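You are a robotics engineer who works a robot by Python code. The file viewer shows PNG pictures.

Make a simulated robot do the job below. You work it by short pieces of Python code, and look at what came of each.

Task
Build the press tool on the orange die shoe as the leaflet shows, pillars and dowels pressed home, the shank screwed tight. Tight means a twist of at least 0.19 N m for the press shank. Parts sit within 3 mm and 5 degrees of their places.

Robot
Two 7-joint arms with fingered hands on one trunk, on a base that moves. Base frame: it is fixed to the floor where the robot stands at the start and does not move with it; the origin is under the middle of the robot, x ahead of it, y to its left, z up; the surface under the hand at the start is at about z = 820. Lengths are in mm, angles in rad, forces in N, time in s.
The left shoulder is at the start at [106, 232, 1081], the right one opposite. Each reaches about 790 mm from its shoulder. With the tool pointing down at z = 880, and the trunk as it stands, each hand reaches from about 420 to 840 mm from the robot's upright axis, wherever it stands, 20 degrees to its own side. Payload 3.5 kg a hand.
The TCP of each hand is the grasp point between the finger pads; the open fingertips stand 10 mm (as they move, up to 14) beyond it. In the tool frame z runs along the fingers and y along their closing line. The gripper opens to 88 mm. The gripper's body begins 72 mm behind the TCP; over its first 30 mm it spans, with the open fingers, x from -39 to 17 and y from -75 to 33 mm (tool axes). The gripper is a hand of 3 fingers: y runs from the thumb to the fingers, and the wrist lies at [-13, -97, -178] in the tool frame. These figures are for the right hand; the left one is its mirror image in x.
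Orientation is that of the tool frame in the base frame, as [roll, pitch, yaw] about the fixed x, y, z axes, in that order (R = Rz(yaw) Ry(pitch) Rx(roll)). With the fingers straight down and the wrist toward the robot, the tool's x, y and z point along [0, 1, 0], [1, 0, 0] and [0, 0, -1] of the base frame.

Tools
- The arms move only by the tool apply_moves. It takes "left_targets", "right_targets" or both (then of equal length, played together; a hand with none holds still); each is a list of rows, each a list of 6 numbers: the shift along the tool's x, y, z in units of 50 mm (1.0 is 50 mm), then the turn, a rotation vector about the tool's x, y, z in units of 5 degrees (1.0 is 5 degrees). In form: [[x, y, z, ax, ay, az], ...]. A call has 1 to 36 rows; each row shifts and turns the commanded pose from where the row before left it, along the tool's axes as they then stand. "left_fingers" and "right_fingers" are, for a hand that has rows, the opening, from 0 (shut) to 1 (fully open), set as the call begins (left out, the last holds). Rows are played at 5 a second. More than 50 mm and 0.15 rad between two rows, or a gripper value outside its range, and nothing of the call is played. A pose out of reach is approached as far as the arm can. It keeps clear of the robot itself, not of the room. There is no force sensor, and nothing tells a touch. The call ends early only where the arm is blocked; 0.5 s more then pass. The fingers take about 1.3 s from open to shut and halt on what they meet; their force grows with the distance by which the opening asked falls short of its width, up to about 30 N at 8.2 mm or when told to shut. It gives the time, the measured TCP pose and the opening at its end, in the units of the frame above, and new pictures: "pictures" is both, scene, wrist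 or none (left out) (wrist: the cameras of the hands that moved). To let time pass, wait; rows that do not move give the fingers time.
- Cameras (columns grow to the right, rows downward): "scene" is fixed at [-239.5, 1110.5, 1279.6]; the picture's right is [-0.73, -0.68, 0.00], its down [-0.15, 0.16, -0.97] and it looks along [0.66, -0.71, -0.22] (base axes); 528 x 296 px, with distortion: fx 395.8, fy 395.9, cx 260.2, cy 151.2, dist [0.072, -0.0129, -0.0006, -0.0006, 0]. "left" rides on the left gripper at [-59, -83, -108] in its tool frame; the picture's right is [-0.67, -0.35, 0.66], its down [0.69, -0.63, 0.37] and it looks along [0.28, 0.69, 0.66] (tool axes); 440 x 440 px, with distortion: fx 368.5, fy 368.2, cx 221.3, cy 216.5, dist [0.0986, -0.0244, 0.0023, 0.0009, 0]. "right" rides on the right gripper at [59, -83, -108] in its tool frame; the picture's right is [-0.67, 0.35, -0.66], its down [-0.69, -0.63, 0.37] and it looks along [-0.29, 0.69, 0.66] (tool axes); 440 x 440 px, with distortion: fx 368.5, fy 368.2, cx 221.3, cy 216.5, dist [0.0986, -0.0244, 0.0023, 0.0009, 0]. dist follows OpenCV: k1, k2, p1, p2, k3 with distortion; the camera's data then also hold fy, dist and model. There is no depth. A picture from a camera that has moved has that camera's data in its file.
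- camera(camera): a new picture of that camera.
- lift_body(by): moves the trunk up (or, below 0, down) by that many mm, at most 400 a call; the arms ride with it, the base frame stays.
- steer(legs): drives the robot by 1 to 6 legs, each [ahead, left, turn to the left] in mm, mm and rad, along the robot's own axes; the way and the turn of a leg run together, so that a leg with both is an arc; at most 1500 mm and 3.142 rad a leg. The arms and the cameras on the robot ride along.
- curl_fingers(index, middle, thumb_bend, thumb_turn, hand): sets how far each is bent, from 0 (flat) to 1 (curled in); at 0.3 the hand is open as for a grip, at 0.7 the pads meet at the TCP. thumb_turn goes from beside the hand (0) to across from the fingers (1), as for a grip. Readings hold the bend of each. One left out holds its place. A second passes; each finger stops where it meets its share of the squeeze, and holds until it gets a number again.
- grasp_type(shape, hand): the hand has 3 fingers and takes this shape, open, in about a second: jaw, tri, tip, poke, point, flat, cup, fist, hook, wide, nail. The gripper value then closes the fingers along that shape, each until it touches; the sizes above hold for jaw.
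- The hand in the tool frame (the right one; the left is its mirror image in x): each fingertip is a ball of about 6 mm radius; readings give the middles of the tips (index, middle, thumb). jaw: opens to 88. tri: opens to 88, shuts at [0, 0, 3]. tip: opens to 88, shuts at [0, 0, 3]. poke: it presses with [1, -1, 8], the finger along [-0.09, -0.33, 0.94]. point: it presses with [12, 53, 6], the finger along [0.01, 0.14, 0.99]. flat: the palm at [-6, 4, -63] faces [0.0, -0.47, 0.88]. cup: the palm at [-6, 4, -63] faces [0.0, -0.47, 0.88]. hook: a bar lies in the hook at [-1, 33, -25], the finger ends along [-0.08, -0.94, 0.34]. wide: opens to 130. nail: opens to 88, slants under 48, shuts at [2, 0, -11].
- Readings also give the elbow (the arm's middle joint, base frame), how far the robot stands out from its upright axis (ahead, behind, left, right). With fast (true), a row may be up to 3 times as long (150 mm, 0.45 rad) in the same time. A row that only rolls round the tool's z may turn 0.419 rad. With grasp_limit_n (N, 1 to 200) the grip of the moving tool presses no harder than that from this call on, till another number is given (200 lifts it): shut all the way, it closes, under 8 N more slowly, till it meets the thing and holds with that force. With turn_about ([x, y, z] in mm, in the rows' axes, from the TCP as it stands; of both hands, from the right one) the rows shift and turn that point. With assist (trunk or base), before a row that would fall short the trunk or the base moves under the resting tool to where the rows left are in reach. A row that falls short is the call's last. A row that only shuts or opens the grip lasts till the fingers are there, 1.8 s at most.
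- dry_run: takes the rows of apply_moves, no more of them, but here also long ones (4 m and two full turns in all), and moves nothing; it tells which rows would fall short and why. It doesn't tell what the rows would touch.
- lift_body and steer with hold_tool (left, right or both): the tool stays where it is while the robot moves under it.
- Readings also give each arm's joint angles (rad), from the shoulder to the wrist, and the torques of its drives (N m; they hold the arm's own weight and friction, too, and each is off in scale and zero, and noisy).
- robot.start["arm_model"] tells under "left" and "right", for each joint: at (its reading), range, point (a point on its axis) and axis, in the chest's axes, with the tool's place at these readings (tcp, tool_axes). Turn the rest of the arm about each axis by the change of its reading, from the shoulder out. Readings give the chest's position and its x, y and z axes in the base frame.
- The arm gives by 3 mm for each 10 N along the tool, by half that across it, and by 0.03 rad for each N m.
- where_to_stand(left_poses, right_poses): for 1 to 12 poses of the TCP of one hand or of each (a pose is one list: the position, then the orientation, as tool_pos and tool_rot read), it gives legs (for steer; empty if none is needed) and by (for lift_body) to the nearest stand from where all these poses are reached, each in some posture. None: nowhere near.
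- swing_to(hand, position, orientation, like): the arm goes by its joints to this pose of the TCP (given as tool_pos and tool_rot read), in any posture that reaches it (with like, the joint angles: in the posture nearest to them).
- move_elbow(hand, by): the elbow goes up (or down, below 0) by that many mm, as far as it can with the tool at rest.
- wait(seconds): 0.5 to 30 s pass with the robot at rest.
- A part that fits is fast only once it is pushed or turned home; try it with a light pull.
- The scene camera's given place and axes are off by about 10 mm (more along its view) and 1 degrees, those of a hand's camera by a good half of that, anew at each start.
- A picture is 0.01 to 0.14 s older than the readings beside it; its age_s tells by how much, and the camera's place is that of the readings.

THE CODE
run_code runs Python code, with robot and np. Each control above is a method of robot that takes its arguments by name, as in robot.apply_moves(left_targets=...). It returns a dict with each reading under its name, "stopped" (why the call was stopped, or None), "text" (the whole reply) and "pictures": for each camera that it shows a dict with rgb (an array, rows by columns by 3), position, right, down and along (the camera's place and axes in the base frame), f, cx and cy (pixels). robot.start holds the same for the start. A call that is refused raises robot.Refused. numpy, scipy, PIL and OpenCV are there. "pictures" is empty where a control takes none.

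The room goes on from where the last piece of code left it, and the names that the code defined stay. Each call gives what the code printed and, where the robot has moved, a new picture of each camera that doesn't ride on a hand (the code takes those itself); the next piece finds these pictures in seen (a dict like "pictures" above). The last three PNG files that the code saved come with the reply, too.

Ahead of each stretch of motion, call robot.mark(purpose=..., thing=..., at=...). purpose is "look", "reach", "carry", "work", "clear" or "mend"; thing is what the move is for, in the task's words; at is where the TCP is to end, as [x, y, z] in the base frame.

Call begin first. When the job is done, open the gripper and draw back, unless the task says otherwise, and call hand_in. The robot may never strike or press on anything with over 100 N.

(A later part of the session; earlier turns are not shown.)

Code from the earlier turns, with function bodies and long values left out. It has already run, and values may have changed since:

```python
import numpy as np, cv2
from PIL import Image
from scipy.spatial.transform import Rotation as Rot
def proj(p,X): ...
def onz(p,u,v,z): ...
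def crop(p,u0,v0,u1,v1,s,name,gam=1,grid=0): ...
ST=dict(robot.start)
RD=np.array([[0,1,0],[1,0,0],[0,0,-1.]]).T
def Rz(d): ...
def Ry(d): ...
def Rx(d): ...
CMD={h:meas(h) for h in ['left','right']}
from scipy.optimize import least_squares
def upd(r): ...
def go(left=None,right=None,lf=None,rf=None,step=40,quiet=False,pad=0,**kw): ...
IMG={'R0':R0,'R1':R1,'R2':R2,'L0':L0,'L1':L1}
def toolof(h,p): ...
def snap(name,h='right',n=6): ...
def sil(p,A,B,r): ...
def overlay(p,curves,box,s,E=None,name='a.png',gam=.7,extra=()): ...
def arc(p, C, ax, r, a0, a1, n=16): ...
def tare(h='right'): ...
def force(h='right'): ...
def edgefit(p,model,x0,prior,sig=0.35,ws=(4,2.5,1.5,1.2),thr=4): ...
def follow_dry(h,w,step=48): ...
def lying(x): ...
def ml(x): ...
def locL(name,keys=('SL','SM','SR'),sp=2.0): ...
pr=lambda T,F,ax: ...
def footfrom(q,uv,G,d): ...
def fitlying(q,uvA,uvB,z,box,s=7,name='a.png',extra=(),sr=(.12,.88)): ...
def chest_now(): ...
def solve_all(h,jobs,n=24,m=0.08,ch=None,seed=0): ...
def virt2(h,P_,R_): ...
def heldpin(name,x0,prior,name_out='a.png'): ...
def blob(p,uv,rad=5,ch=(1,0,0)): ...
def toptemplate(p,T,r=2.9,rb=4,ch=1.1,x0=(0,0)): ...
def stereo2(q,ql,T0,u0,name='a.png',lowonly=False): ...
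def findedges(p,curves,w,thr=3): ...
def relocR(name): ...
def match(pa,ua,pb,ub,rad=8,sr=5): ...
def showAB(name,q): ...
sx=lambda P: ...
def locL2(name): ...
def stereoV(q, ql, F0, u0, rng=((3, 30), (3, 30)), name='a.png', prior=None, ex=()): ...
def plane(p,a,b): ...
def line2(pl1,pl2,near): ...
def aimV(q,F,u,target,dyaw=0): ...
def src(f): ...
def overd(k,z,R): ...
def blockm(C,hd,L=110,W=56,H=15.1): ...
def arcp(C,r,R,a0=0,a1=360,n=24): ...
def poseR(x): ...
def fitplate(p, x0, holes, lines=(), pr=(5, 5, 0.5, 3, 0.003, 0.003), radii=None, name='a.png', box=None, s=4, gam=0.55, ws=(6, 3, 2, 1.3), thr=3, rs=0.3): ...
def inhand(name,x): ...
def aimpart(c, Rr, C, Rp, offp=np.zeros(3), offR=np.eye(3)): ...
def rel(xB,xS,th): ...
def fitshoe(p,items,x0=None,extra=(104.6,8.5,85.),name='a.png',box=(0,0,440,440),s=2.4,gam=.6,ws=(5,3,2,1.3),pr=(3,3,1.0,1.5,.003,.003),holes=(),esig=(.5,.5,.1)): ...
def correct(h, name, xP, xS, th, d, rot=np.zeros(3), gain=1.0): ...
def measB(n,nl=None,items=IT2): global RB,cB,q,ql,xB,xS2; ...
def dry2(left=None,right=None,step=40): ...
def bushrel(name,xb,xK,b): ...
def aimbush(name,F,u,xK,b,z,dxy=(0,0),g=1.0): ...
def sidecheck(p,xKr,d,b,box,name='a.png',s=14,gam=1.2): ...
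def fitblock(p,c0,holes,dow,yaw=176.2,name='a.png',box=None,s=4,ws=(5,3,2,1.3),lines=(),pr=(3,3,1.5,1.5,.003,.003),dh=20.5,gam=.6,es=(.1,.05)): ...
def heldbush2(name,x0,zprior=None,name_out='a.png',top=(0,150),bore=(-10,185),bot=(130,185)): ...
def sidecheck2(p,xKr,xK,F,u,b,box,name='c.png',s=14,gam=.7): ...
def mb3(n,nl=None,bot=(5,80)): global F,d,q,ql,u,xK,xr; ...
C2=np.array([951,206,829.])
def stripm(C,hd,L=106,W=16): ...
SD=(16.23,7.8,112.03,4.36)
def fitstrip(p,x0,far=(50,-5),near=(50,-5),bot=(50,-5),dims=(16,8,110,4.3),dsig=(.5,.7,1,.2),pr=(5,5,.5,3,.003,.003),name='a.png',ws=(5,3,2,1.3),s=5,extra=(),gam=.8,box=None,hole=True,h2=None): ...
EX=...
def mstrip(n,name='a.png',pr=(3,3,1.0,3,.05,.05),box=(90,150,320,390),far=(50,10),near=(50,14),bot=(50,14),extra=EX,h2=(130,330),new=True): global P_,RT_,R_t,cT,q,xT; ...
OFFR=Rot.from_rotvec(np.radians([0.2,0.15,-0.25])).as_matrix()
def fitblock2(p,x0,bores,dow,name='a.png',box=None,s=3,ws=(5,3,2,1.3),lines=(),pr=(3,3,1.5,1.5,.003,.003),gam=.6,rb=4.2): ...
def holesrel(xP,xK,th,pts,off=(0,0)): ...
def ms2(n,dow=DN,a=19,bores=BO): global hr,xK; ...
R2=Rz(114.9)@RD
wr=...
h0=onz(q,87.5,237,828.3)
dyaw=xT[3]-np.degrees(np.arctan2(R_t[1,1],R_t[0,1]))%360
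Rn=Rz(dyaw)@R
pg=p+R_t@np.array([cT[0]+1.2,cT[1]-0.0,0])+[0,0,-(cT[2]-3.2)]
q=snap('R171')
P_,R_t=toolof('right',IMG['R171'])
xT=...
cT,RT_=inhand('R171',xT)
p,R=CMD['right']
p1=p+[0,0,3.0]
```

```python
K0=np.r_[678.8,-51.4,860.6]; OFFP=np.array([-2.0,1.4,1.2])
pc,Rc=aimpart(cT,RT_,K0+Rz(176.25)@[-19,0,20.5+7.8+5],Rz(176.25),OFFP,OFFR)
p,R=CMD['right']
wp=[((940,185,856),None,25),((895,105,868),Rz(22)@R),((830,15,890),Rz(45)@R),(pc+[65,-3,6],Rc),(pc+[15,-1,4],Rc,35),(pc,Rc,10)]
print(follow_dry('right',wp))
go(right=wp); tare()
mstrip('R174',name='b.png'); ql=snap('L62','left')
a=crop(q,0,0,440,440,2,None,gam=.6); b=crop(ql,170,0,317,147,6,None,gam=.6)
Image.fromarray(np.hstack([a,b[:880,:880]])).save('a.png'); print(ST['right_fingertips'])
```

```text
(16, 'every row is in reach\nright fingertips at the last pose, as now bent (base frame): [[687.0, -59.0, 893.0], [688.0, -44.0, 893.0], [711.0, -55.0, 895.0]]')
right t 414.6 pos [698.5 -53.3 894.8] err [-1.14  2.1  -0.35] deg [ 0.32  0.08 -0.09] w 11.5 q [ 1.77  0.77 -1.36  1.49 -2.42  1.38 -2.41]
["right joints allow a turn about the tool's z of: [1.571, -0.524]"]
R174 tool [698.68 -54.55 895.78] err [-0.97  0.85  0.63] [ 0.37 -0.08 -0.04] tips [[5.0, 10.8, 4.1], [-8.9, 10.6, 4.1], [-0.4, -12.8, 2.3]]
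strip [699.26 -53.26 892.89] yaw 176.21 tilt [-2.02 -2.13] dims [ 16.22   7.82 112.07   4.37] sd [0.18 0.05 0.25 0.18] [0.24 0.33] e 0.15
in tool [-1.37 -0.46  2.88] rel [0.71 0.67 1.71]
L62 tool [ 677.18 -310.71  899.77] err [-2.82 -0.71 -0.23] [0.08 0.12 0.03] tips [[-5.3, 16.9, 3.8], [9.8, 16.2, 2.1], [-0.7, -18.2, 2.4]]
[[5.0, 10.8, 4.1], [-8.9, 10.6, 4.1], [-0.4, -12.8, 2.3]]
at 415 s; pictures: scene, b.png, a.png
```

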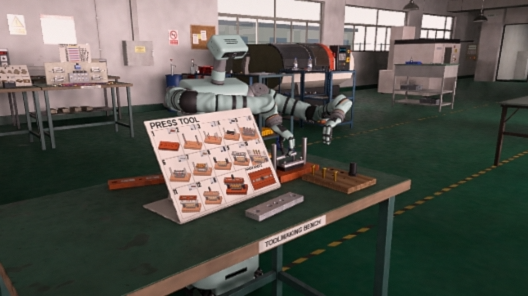

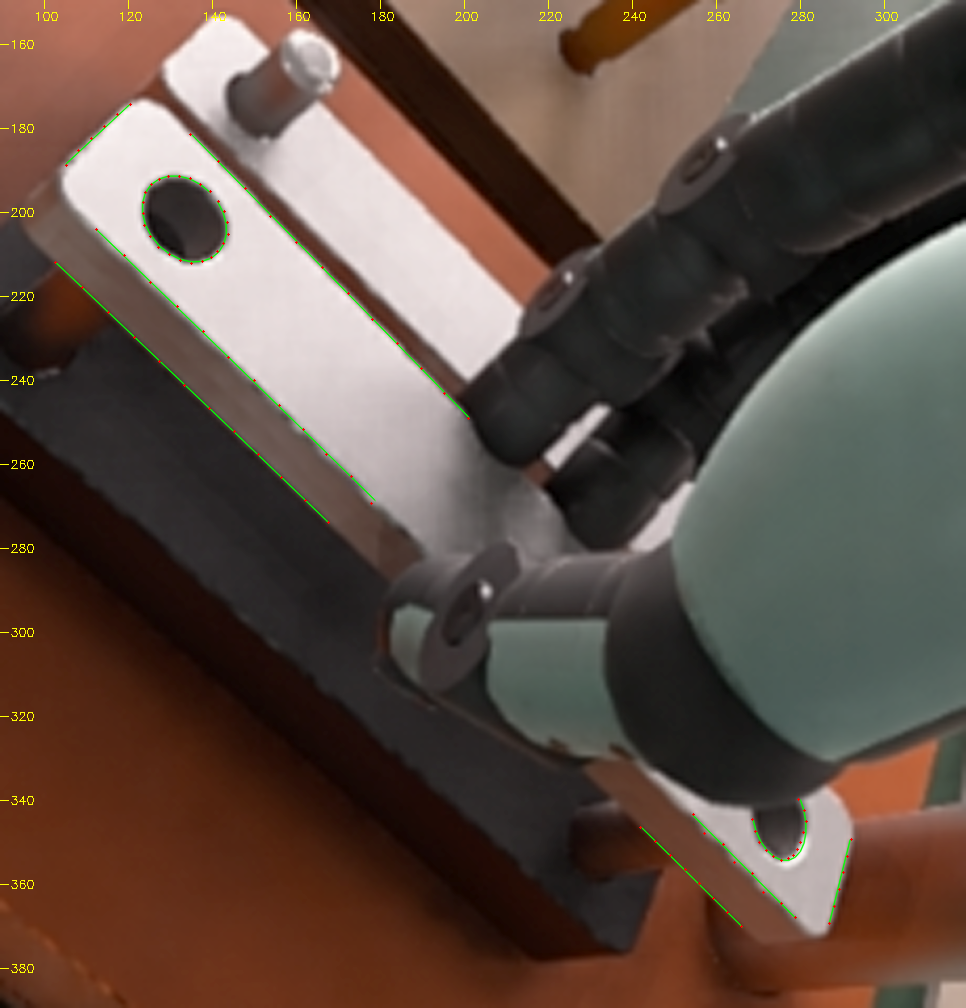

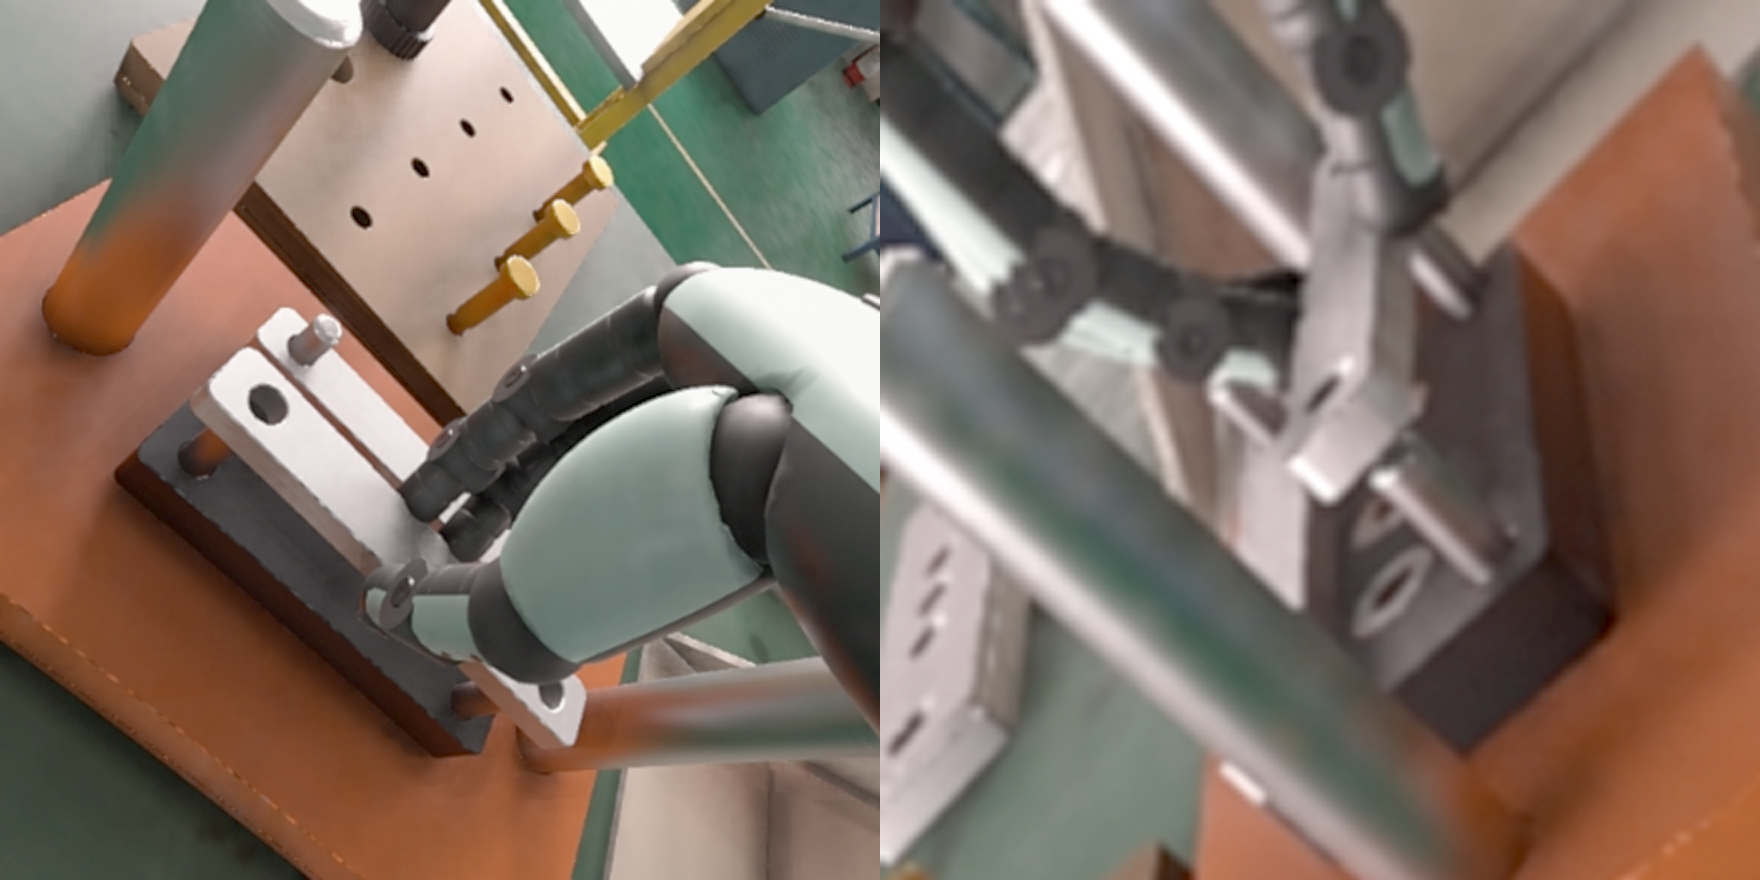

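```python
def fitasm(p,x0,cyl=(),dtop=(),lines=(),circ_=(),name='a.png',box=None,s=3,ws=(5,3,2,1.3),pr=(3,3,1.5,1.5,.003,.003),gam=.6):
    # frame: centre of the die block's top face
    x0=np.array(x0[:6],float)
    def m(x):
        R=poseR(x); C=x[:3]; up=R[:,2]; out=[]
        for c in cyl:
            a,b,r,z0,z1=c[:5]; B=C+R@[a,b,0]; ss=sil(p,B,B+up*20,r)
            out+=[B+o+np.linspace(z0,z1,10)[:,None]*up for i,o in enumerate(ss) if len(c)==5 or i==c[5]]
        for a,b in dtop: out.append(arc(p,C+R@[a,b,20.3],up,3.7,130,230,8))
        for c in circ_: out.append(arcp(C+R@np.array(c[:3],float),c[3],R,*(c[4:6] if len(c)>4 else (0,345)),20))
        return out+[C+np.linspace(np.array(a,float),np.array(b,float),10)@R.T for a,b in lines]
    x,sd,E,e=edgefit(p,m,x0,lambda x:(x-x0)/np.array(pr),ws=ws,thr=3)
    print('asm',x[:3],'yaw %.2f'%x[3],'tilt',np.degrees(x[4:6]),'sd',sd[:4].round(2),np.degrees(sd[4:6]).round(2),'e %.2f'%e)
    U=proj(p,np.vstack(m(x)))
    if box is None: box=(max(0,int(U[:,0].min())-15),max(0,int(U[:,1].min())-15),min(440,int(U[:,0].max())+15),min(440,int(U[:,1].max())+15))
    if name: overlay(p,m(x),box,s,E,name=name,gam=gam)
    return x
CY=[(19,45,4,10,18),(-19,45,4,1.5,8),(-19,-45,4,1.5,6)]; PI=[(0,85,10,0,70),(0,-85,10,35,75)]
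xK=fitasm(q,np.r_[K0,176.25,0,0],CY+PI,[(19,45)],[((-27.8,48,0),(-27.8,-48,0))],ws=(6,4,2.5,1.5,1.2),s=2.5); hr=holesrel(xT,xK,7.8,[(0,45),(0,-45)],(-19,0))
xKb=fitasm(q,xK,CY,[(19,45)],[((-27.8,48,0),(-27.8,-48,0))],ws=(2.5,1.5,1.2),name='b.png',s=4); hr=holesrel(xT,xKb,7.8,[(0,45),(0,-45)],(-19,0))
```

```text
asm [679.77 -52.62 861.29] yaw 176.27 tilt [-0.01  0.18] sd [0.06 0.04 0.12 0.07] [0.07 0.08] e 0.30
hole (0, 45) rel dowel top [-0.64 -0.38  4.82]
hole (0, -45) rel dowel top [-0.79 -0.34  1.92]
rot [ 1.85  2.45 -0.06]
asm [680.07 -52.54 861.94] yaw 177.03 tilt [-0.24  0.38] sd [0.09 0.05 0.18 0.09] [0.15 0.16] e 0.28
hole (0, 45) rel dowel top [0.32 0.07 4.05]
hole (0, -45) rel dowel top [-1.03  0.12  1.52]
rot [ 1.63  2.61 -0.83]
at 415 s; pictures: a.png, b.png
```

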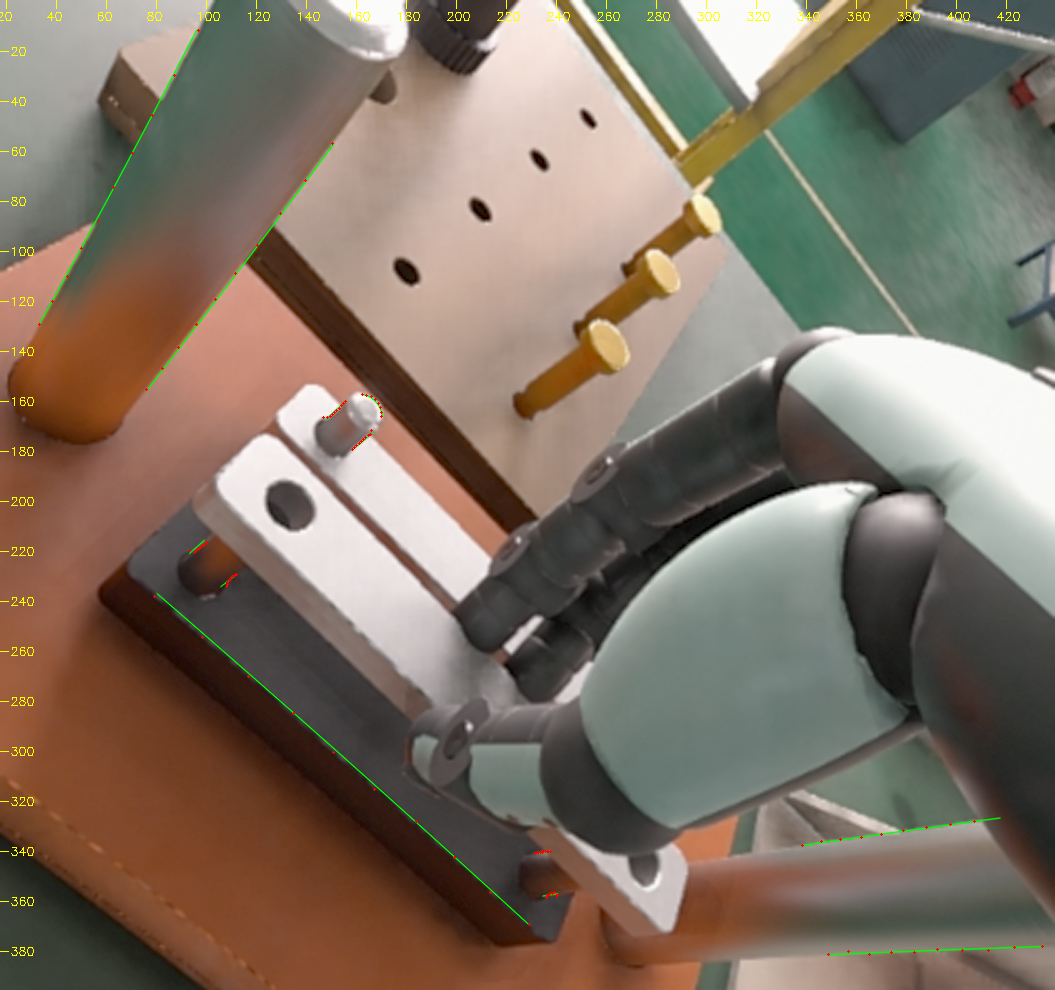

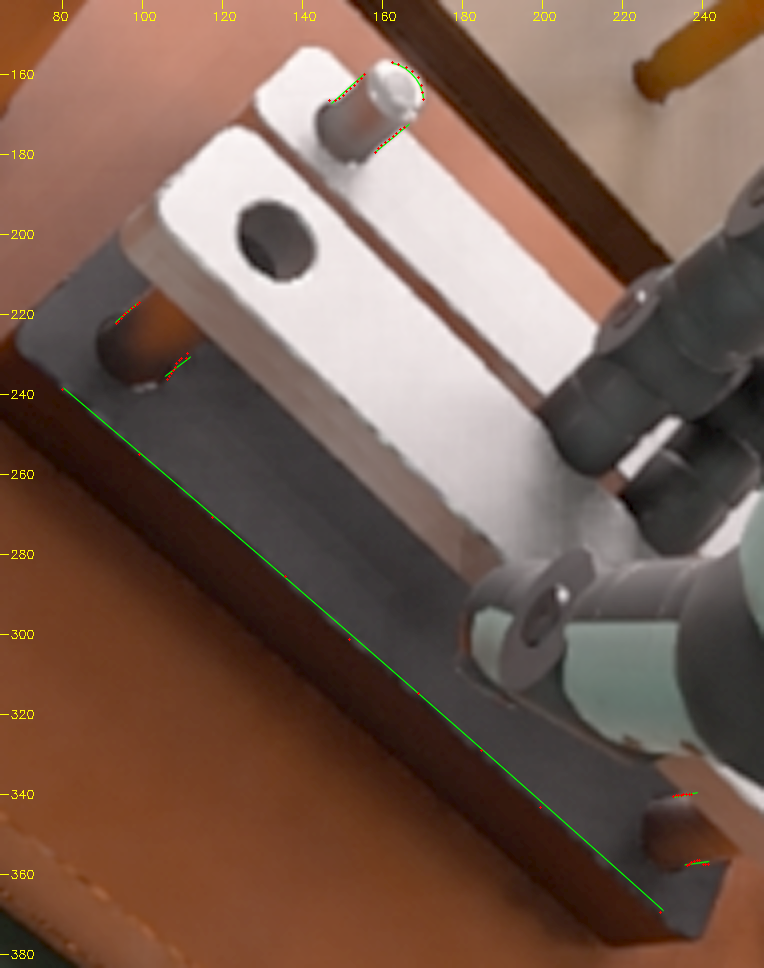

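```python
xKc=fitasm(q,xK,CY+PI,[(19,45)],ws=(2.5,1.5,1.2),name=None); hr=holesrel(xT,xKc,7.8,[(0,45),(0,-45)],(-19,0))
h0=onz(ql,254.5,79,881); print(h0)
xKl=fitasm(ql,np.r_[h0[0]-19-3,-49.5,861.0,176.2,0,0],[(-19,45,4,3,17),(-19,-45,4,2,9),(0,85,10,-5,80)],[(-19,45)],circ_=[(0,28,0,7.9)],lines=[((-20,55.8,0),(5,55.8,0))],ws=(5,3,2,1.3),pr=(3,1,2,.3,.003,.003),name='b.png',box=(200,10,300,130),s=8)
def xfer(xP,xA,xB_):
    Ra=poseR(xA); Rb_=poseR(xB_); C=xB_[:3]+Rb_@Ra.T@(xP[:3]-xA[:3]); Rp=Rb_@Ra.T@poseR(xP); yaw=np.degrees(np.arctan2(Rp[1,0],Rp[0,0]))%360; rv=Rot.from_matrix(Rp@Rz(-yaw)).as_rotvec(); return np.r_[C,yaw,rv[:2]]
xTl=xfer(xT,xKc,xKl); R=poseR(xTl); C=xTl[:3]
ln=lambda a,b:C+np.linspace(np.array(a,float),np.array(b,float),8)@R.T
cur=[ln((8,56,0),(8,-56,0)),ln((-8,56,0),(-8,-56,0)),ln((-8,56,-7.8),(-8,-56,-7.8)),ln((-8,56,0),(8,56,0)),ln((-8,56,-7.8),(8,56,-7.8)),ln((8,56,0),(8,56,-7.8)),arcp(C+R@[0,45,0],4.3,R)]
overlay(ql,cur,(215,10,285,105),11,name='a.png');
```

```text
asm [679.68 -52.56 861.42] yaw 176.31 tilt [0.05 0.33] sd [0.06 0.04 0.13 0.07] [0.07 0.09] e 0.29
hole (0, 45) rel dowel top [-0.65 -0.34  4.78]
hole (0, -45) rel dowel top [-0.87 -0.29  1.8 ]
rot [ 1.9   2.59 -0.1 ]
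[ 692.19 -102.94  881.  ]
asm [670.85 -49.85 860.27] yaw 176.16 tilt [-0.03  0.14] sd [0.19 0.83 0.33 0.08] [0.15 0.12] e 0.27
at 415 s; pictures: b.png, a.png
```

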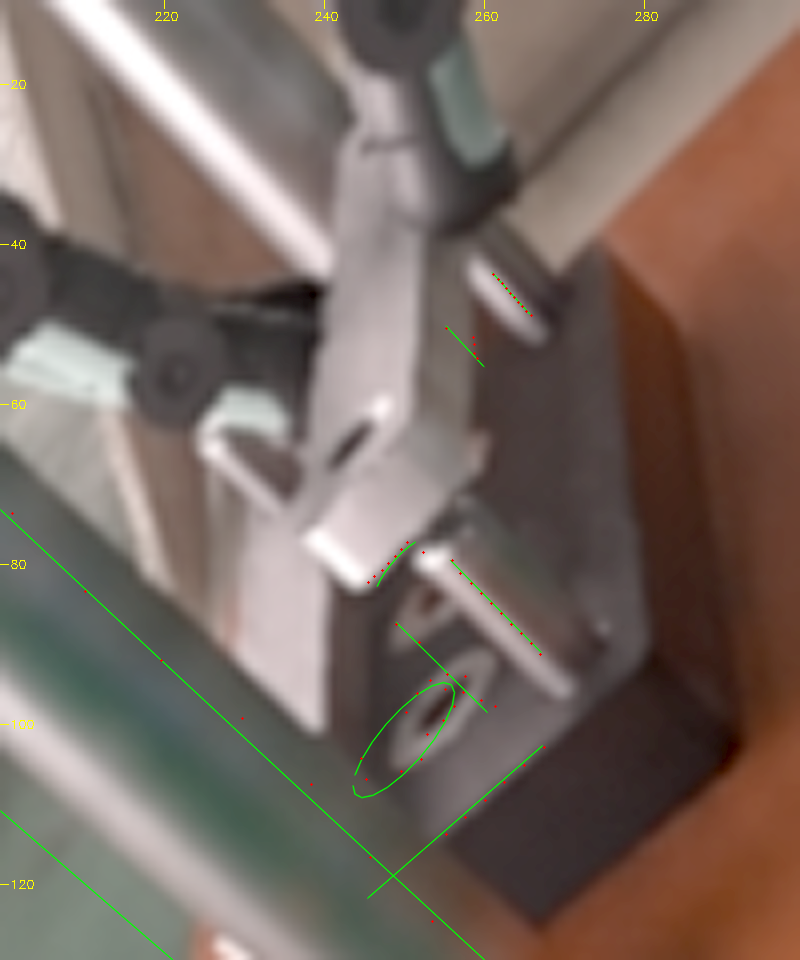

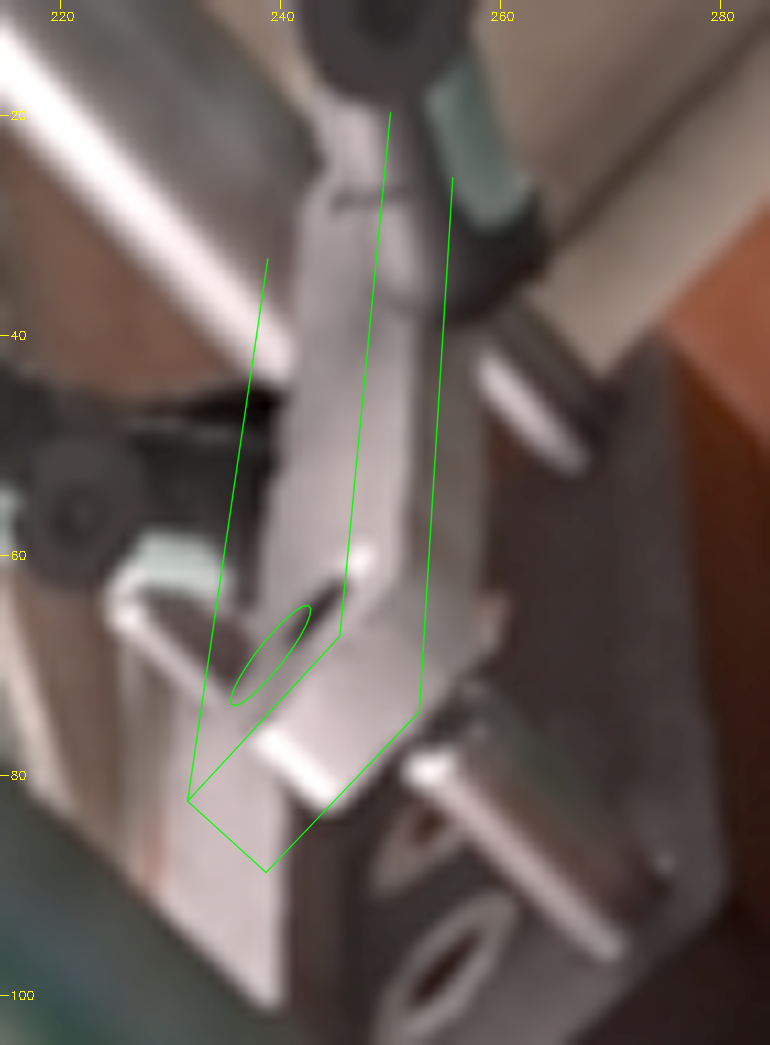

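```python
xKl=fitasm(ql,np.r_[677.0,-49.8,860.5,176.2,0,0],[(-19,45,4,3,17),(-19,-45,4,2,9),(0,85,10,-5,80)],[(-19,45)],circ_=[(0,28,0,7.9)],lines=[((-20,55.8,0),(5,55.8,0))],ws=(3,2,1.3),pr=(3,1,2,.3,.003,.003),name='b.png',box=(200,10,300,130),s=8)
xTl=xfer(xT,xKc,xKl)
def drawstrip(p,x,box,s=11,name='a.png'):
    R=poseR(x); C=x[:3]
    ln=lambda a,b:C+np.linspace(np.array(a,float),np.array(b,float),8)@R.T
    cur=[ln((8,56,0),(8,-56,0)),ln((-8,56,0),(-8,-56,0)),ln((-8,56,-7.8),(-8,-56,-7.8)),ln((-8,56,0),(8,56,0)),ln((-8,56,-7.8),(8,56,-7.8)),ln((8,56,0),(8,56,-7.8)),arcp(C+R@[0,45,0],4.3,R)]
    overlay(p,cur,box,s,name=name)
drawstrip(ql,xTl,(215,10,285,105))
```

```text
asm [677.04 -52.4  860.97] yaw 176.40 tilt [ 0.09 -0.35] sd [0.16 0.73 0.29 0.07] [0.14 0.12] e 0.20
at 415 s; pictures: b.png, a.png
```

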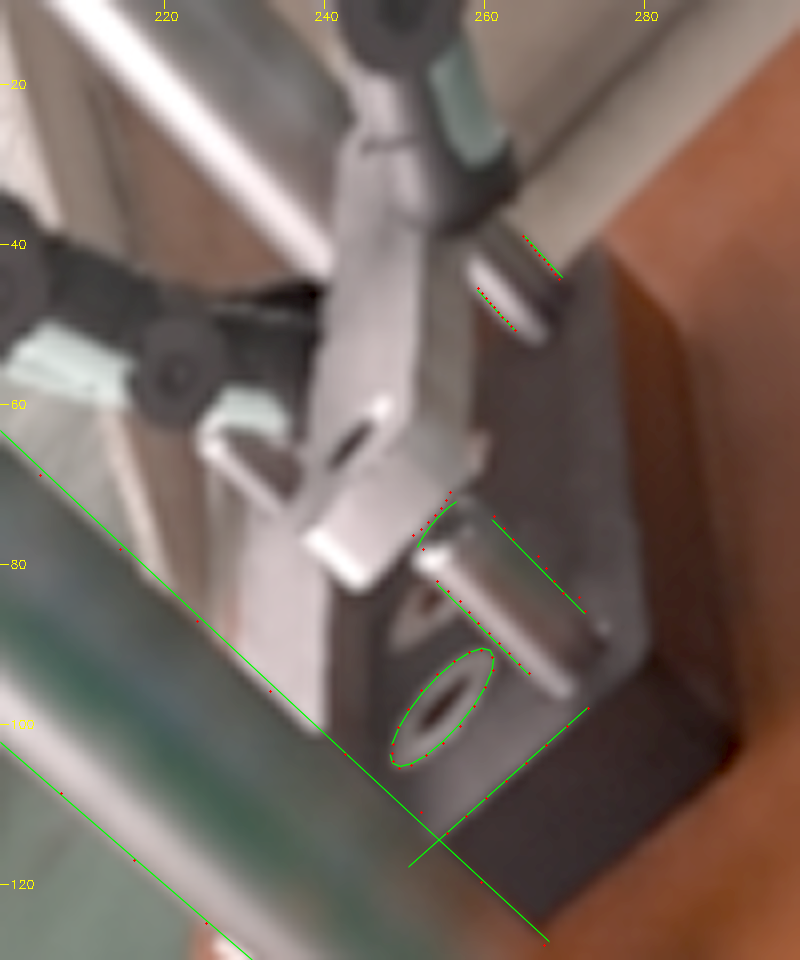

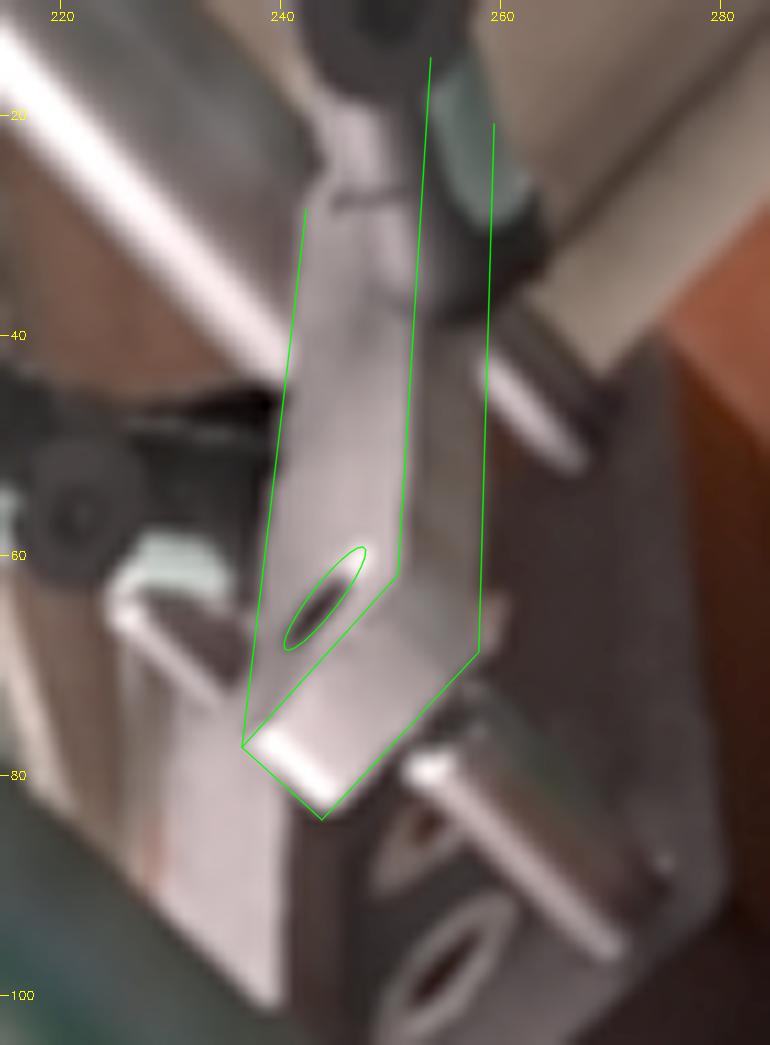

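```python
xK=xKc
pn,Rn=correct('right','R174',xT,xK,7.8,(-19,-0.1,20.5+1.5),rot=(0,0.5,0))
go(right=[(pn,Rn,1.2)]); force()
def ms3(n):
    global xK,hr
    mstrip(n,name='b.png')
    xK=fitasm(q,xK,[(19,45,4,10,18),(-19,45,4,1.5,7),(-19,-45,4,1.5,5)]+PI,[(19,45)],ws=(6,4,2.5,1.5,1.2),name=None); hr=holesrel(xT,xK,7.8,[(0,45),(0,-45)],(-19,0))
ms3('R175'); print(ST['right_fingertips'])
```

```text
right t 415.5 pos [697.6 -53.1 894.7] err [-1.63  2.84  1.35] deg [ 0.14  0.23 -0.14] w 12.1 q [ 1.78  0.77 -1.38  1.52 -2.48  1.38 -2.37]
["right joints allow a turn about the tool's z of: [1.571, -0.524]"]
force on thing ~ [-0.7  0.1 -0.9] dtau [-0.3  -0.06 -0.23 -0.47  0.04 -0.03 -0.07]
R175 tool [697.3  -55.38 894.15] err [-1.93  0.56  0.8 ] [ 0.22  0.2  -0.06] tips [[4.6, 10.6, 3.1], [-8.9, 10.6, 4.1], [-0.4, -12.8, 2.3]]
strip [697.93 -54.06 891.41] yaw 176.64 tilt [-1.04  1.4 ] dims [ 16.23   7.82 112.06   4.38] sd [0.2  0.06 0.25 0.17] [0.24 0.32] e 0.13
in tool [-1.31 -0.62  2.74] rel [-0.53  1.63  1.39]
asm [679.01 -52.73 861.47] yaw 176.76 tilt [0.11 0.6 ] sd [0.07 0.04 0.12 0.06] [0.08 0.09] e 0.36
hole (0, 45) rel dowel top [0.56 0.37 2.78]
hole (0, -45) rel dowel top [0.36 0.39 0.91]
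rot [ 1.19 -0.73 -0.13]
[[4.6, 10.6, 3.1], [-8.9, 10.6, 4.1], [-0.4, -12.8, 2.3]]
at 416 s; pictures: scene, b.png
```

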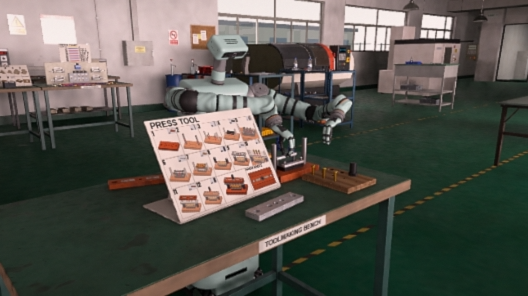

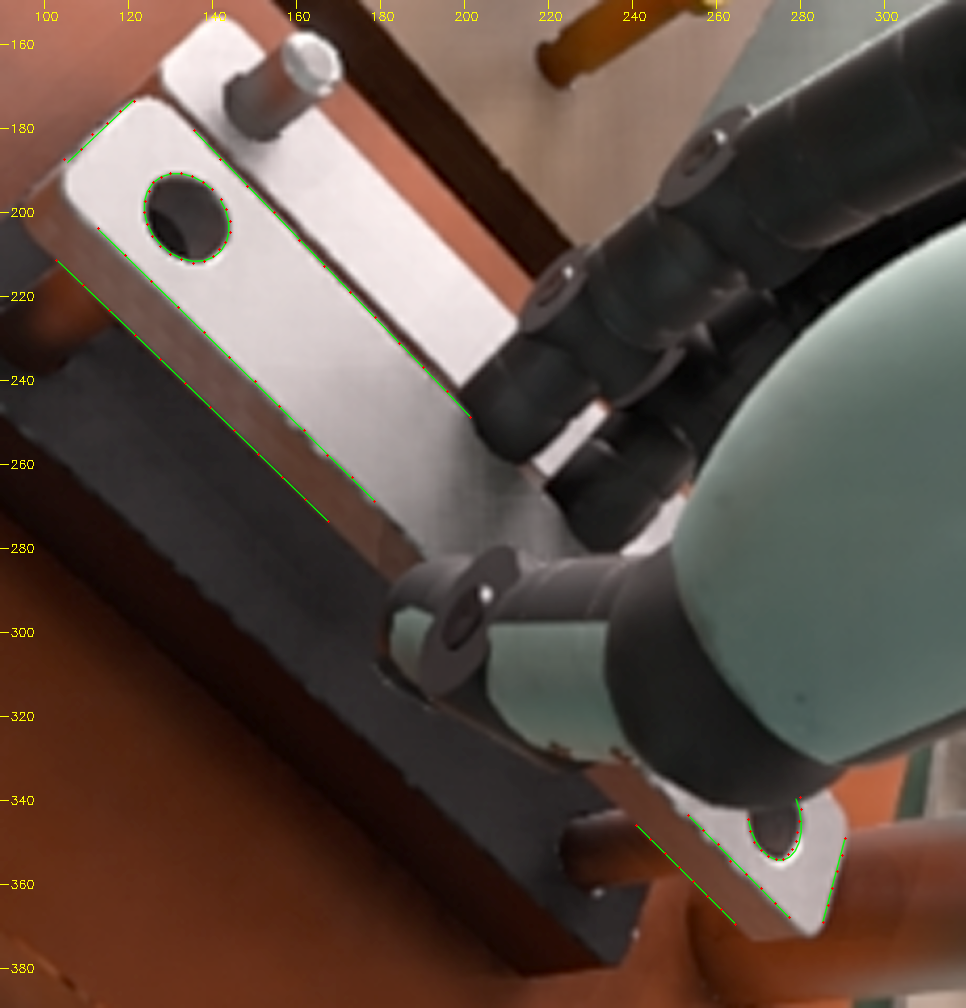

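```python
pn,Rn=correct('right','R175',xT,xK,7.8,(-19,-0.1,20.5+0.2),rot=(0.2,-0.3,-0.05))
go(right=[(pn,Rn,1.0)]); force()
ms3('R176'); print(ST['right_fingertips'])
ql=snap('L63','left'); drawstrip(ql,xfer(xT,xK,xKl),(215,10,285,105))
```

```text
right t 416.4 pos [698.3 -54.8 892.9] err [-1.31  0.86  1.22] deg [ 0.41 -0.01 -0.28] w 11.9 q [ 1.79  0.76 -1.4   1.5  -2.48  1.4  -2.39]
["right joints allow a turn about the tool's z of: [1.571, -0.524]"]
force on thing ~ [-0.6  0.3 -2.4] dtau [-1.53 -0.11 -0.76 -0.04  0.04  0.12 -0.06]
R176 tool [698.78 -54.8  892.65] err [-0.83  0.85  0.97] [ 0.55 -0.03 -0.25] tips [[4.6, 10.6, 3.1], [-9.6, 12.6, 3.0], [0.0, -13.1, 2.7]]
strip [699.15 -53.87 889.76] yaw 176.25 tilt [ -0.76 -10.69] dims [ 16.22   7.78 112.03   4.39] sd [0.31 0.08 0.38 0.32] [0.33 0.35] e 0.10
in tool [-0.86 -0.35  2.92] rel [10.88  2.06  1.48]
asm [679.39 -52.09 861.36] yaw 176.34 tilt [0.19 0.52] sd [0.11 0.04 0.14 0.06] [0.07 0.13] e 0.23
hole (0, 45) rel dowel top [-2.01  0.47  0.6 ]
hole (0, -45) rel dowel top [-2.17  0.47  0.27]
rot [ 0.22 11.25 -0.08]
[[4.6, 10.6, 3.1], [-9.6, 12.6, 3.0], [0.0, -13.1, 2.7]]
L63 tool [ 677.3  -310.89  899.67] err [-2.7  -0.89 -0.33] [0.08 0.11 0.02] tips [[-5.3, 16.9, 3.8], [9.8, 16.2, 2.1], [-0.7, -18.2, 2.4]]
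at 417 s; pictures: scene, b.png, a.png
```

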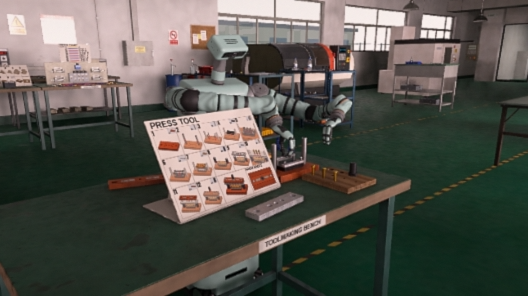

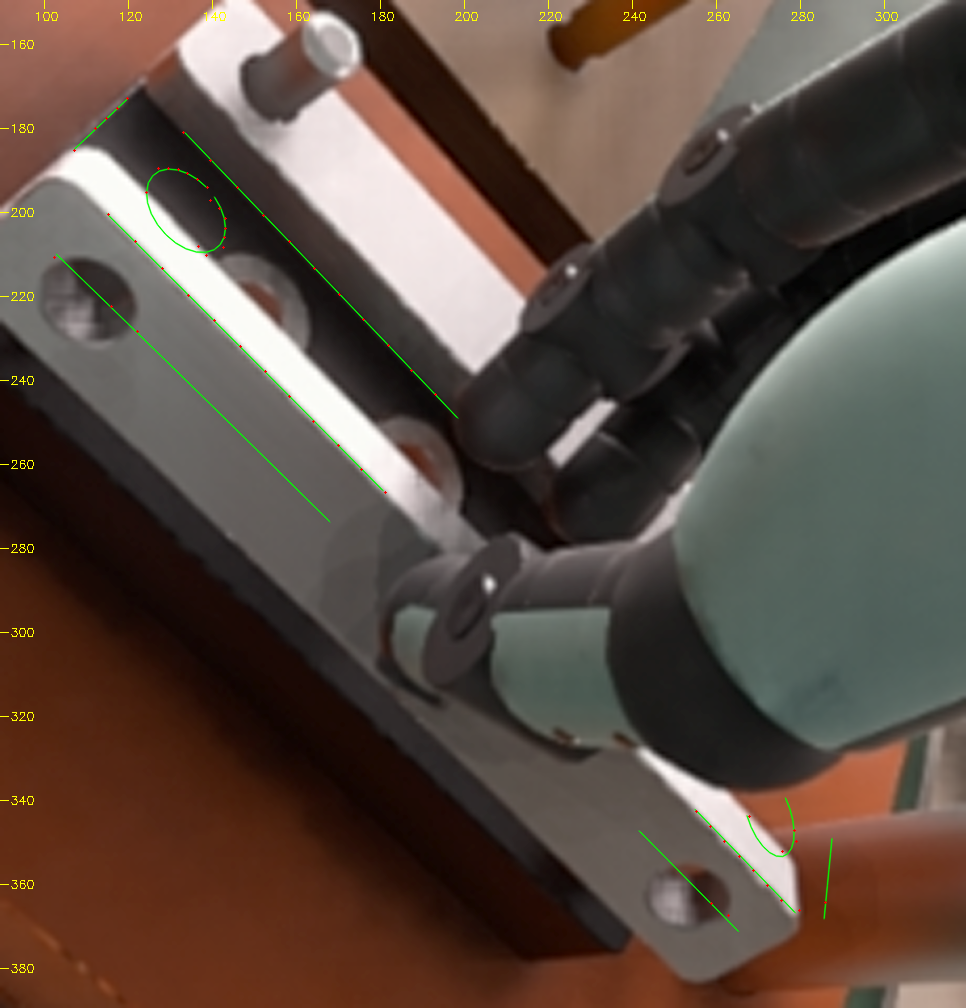

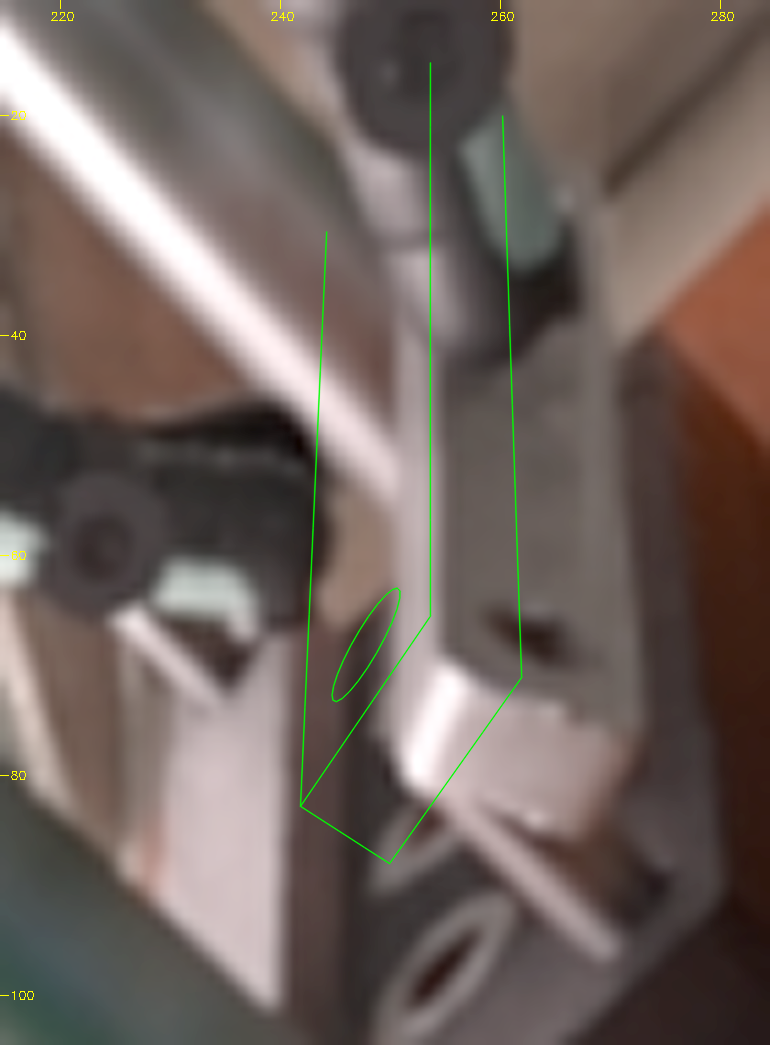

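```python
upd(robot.wait(seconds=0.5)); print(ST['right_fingertips'],ST['right_gripper_width'])
q=snap('R177'); ql=snap('L64','left')
a=crop(q,60,140,320,400,3.4,None,gam=.6); b=crop(ql,195,0,305,110,8,None,gam=.6)
Image.fromarray(np.hstack([a[:880],b[:880]])).save('a.png')
```

```text
[[4.6, 10.6, 3.1], [-9.6, 12.6, 3.0], [0.0, -13.1, 2.7]] 11.3
R177 tool [698.91 -54.75 892.59] err [-0.7   0.9   0.92] [ 0.52 -0.05 -0.25] tips [[4.6, 10.6, 3.1], [-9.6, 12.6, 3.0], [0.0, -13.1, 2.7]]
L64 tool [ 677.28 -310.91  899.77] err [-2.72 -0.91 -0.23] [0.08 0.12 0.03] tips [[-5.3, 16.9, 3.8], [9.8, 16.2, 2.1], [-0.7, -18.2, 2.4]]
at 417 s; pictures: scene, a.png
```

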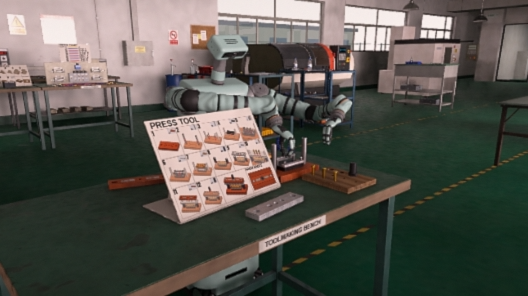

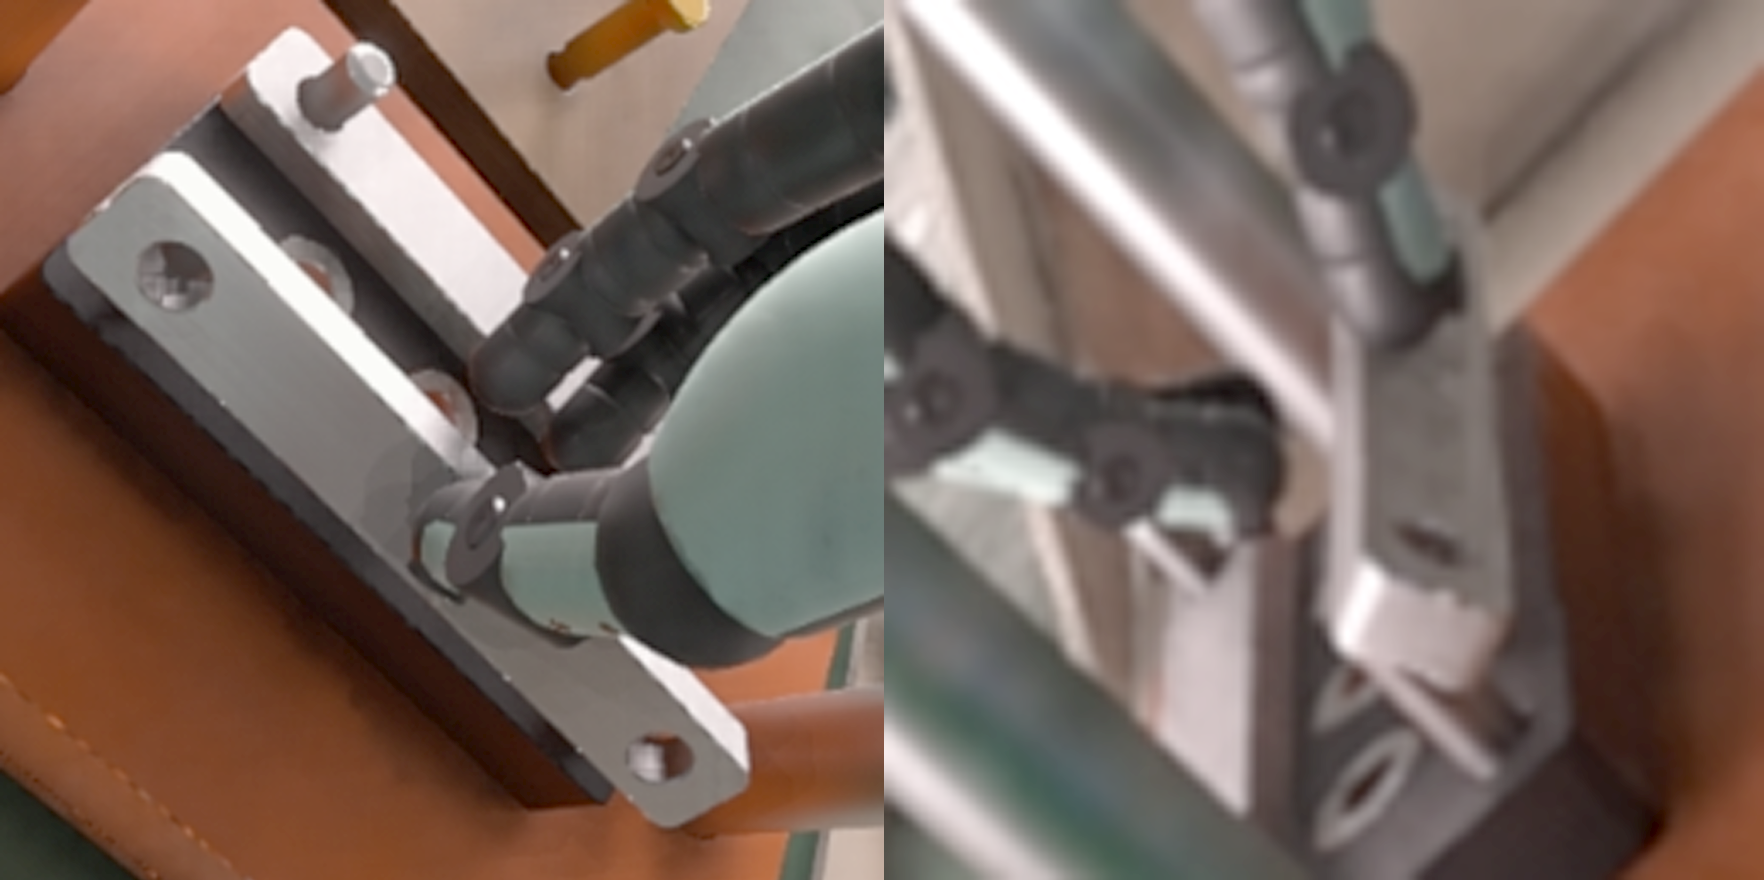

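```python
xK=fitasm(q,xK,[(19,45,4,10,18)]+PI,[(19,45)],ws=(3,2.5,1.5,1.2),name=None)
Rs=poseR(xK)
def mk(x):
    R=Rs@Rz(x[3])@Rx(x[4])@Ry(x[5]); C=xK[:3]+Rs@x[:3]; return C,R
def m(x,full=False):
    C,R=mk(x); ln=lambda a,b,n=12:C+np.linspace(np.array(a,float),np.array(b,float),n)@R.T
    return [arcp(C+R@[0,45,0],4.35,R,0,345),arcp(C+R@[0,-45,0],4.35,R,0,345),ln((7.9,50,0),(7.9,5,0)),ln((-8,50,0),(-8,-50,0)),ln((8,50,-7.6),(8,5,-7.6)),ln((-5,56,0),(5,56,0),5),ln((-5,-56,0),(5,-56,0),5)]
U=np.array([[60+175/3.4,140+275/3.4],[60+659/3.4,140+759/3.4]])
s_=least_squares(lambda x:np.r_[(proj(q,[mk(x)[0]+mk(x)[1]@[0,b,0] for b in(45,-45)])-U).ravel(),(x[5]+60)/10,x[4],x[3]],[-27,0,21,0,0,-60]); print(s_.x)
x,sd,E,e=edgefit(q,m,s_.x,lambda x:(x-s_.x)/[3,3,3,2,2,15],ws=(6,4,2.5,1.5)); print(x,sd,e); xH=x
overlay(q,m(x),(60,140,320,400),3.6,E,name='a.png')
# section drawing
C,R=mk(x); P_,R_t=toolof('right',IMG['R177'])
im=np.full((700,800,3),255,np.uint8); f=lambda a,z:(int(400-(a+19)*10),int(650-z*12*0.833))
def pl(pts,c): cv2.polylines(im,[np.array([f(*p) for p in pts],np.int32)],True,c,2)
pl([(-23,0),(-15,0),(-15,19.7),(-15.8,20.5),(-22.2,20.5),(-23,19.7)],(0,0,0)); pl([(-28,0),(28,0),(28,-4),(-28,-4)],(0,0,0)); pl([(11,0),(27,0),(27,8),(11,8)],(0,0,0))
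Rr=Rs.T@R
for a0,a1 in((-8,-4.25),(4.25,8)): pl([tuple((x[:3]+Rr@[a,0,z])[[0,2]]) for a,z in((a0,0),(a1,0),(a1,-7.8),(a0,-7.8))],(255,0,0))
for t in ST['right_fingertips']:
    v=Rs.T@(P_+R_t@np.array(t)-xK[:3]); print(v); cv2.circle(im,f(v[0],v[2]),60,(0,0,255),2)
Image.fromarray(im).save('b.png')
```

```text
asm [679.33 -52.25 861.15] yaw 176.01 tilt [0.16 0.23] sd [0.13 0.05 0.18 0.1 ] [0.07 0.13] e 0.19
[-28.65  -0.26  20.31  -0.15   0.1  -60.  ]
[-28.87   0.11  20.81   0.34   0.37 -66.27] [0.19 0.07 0.27 0.18 0.25 0.37] 0.2224329092214702
[-9.13  5.91 28.27]
[-6.66 -8.21 28.79]
[-32.67   0.54  28.86]
at 417 s; pictures: a.png, b.png
```

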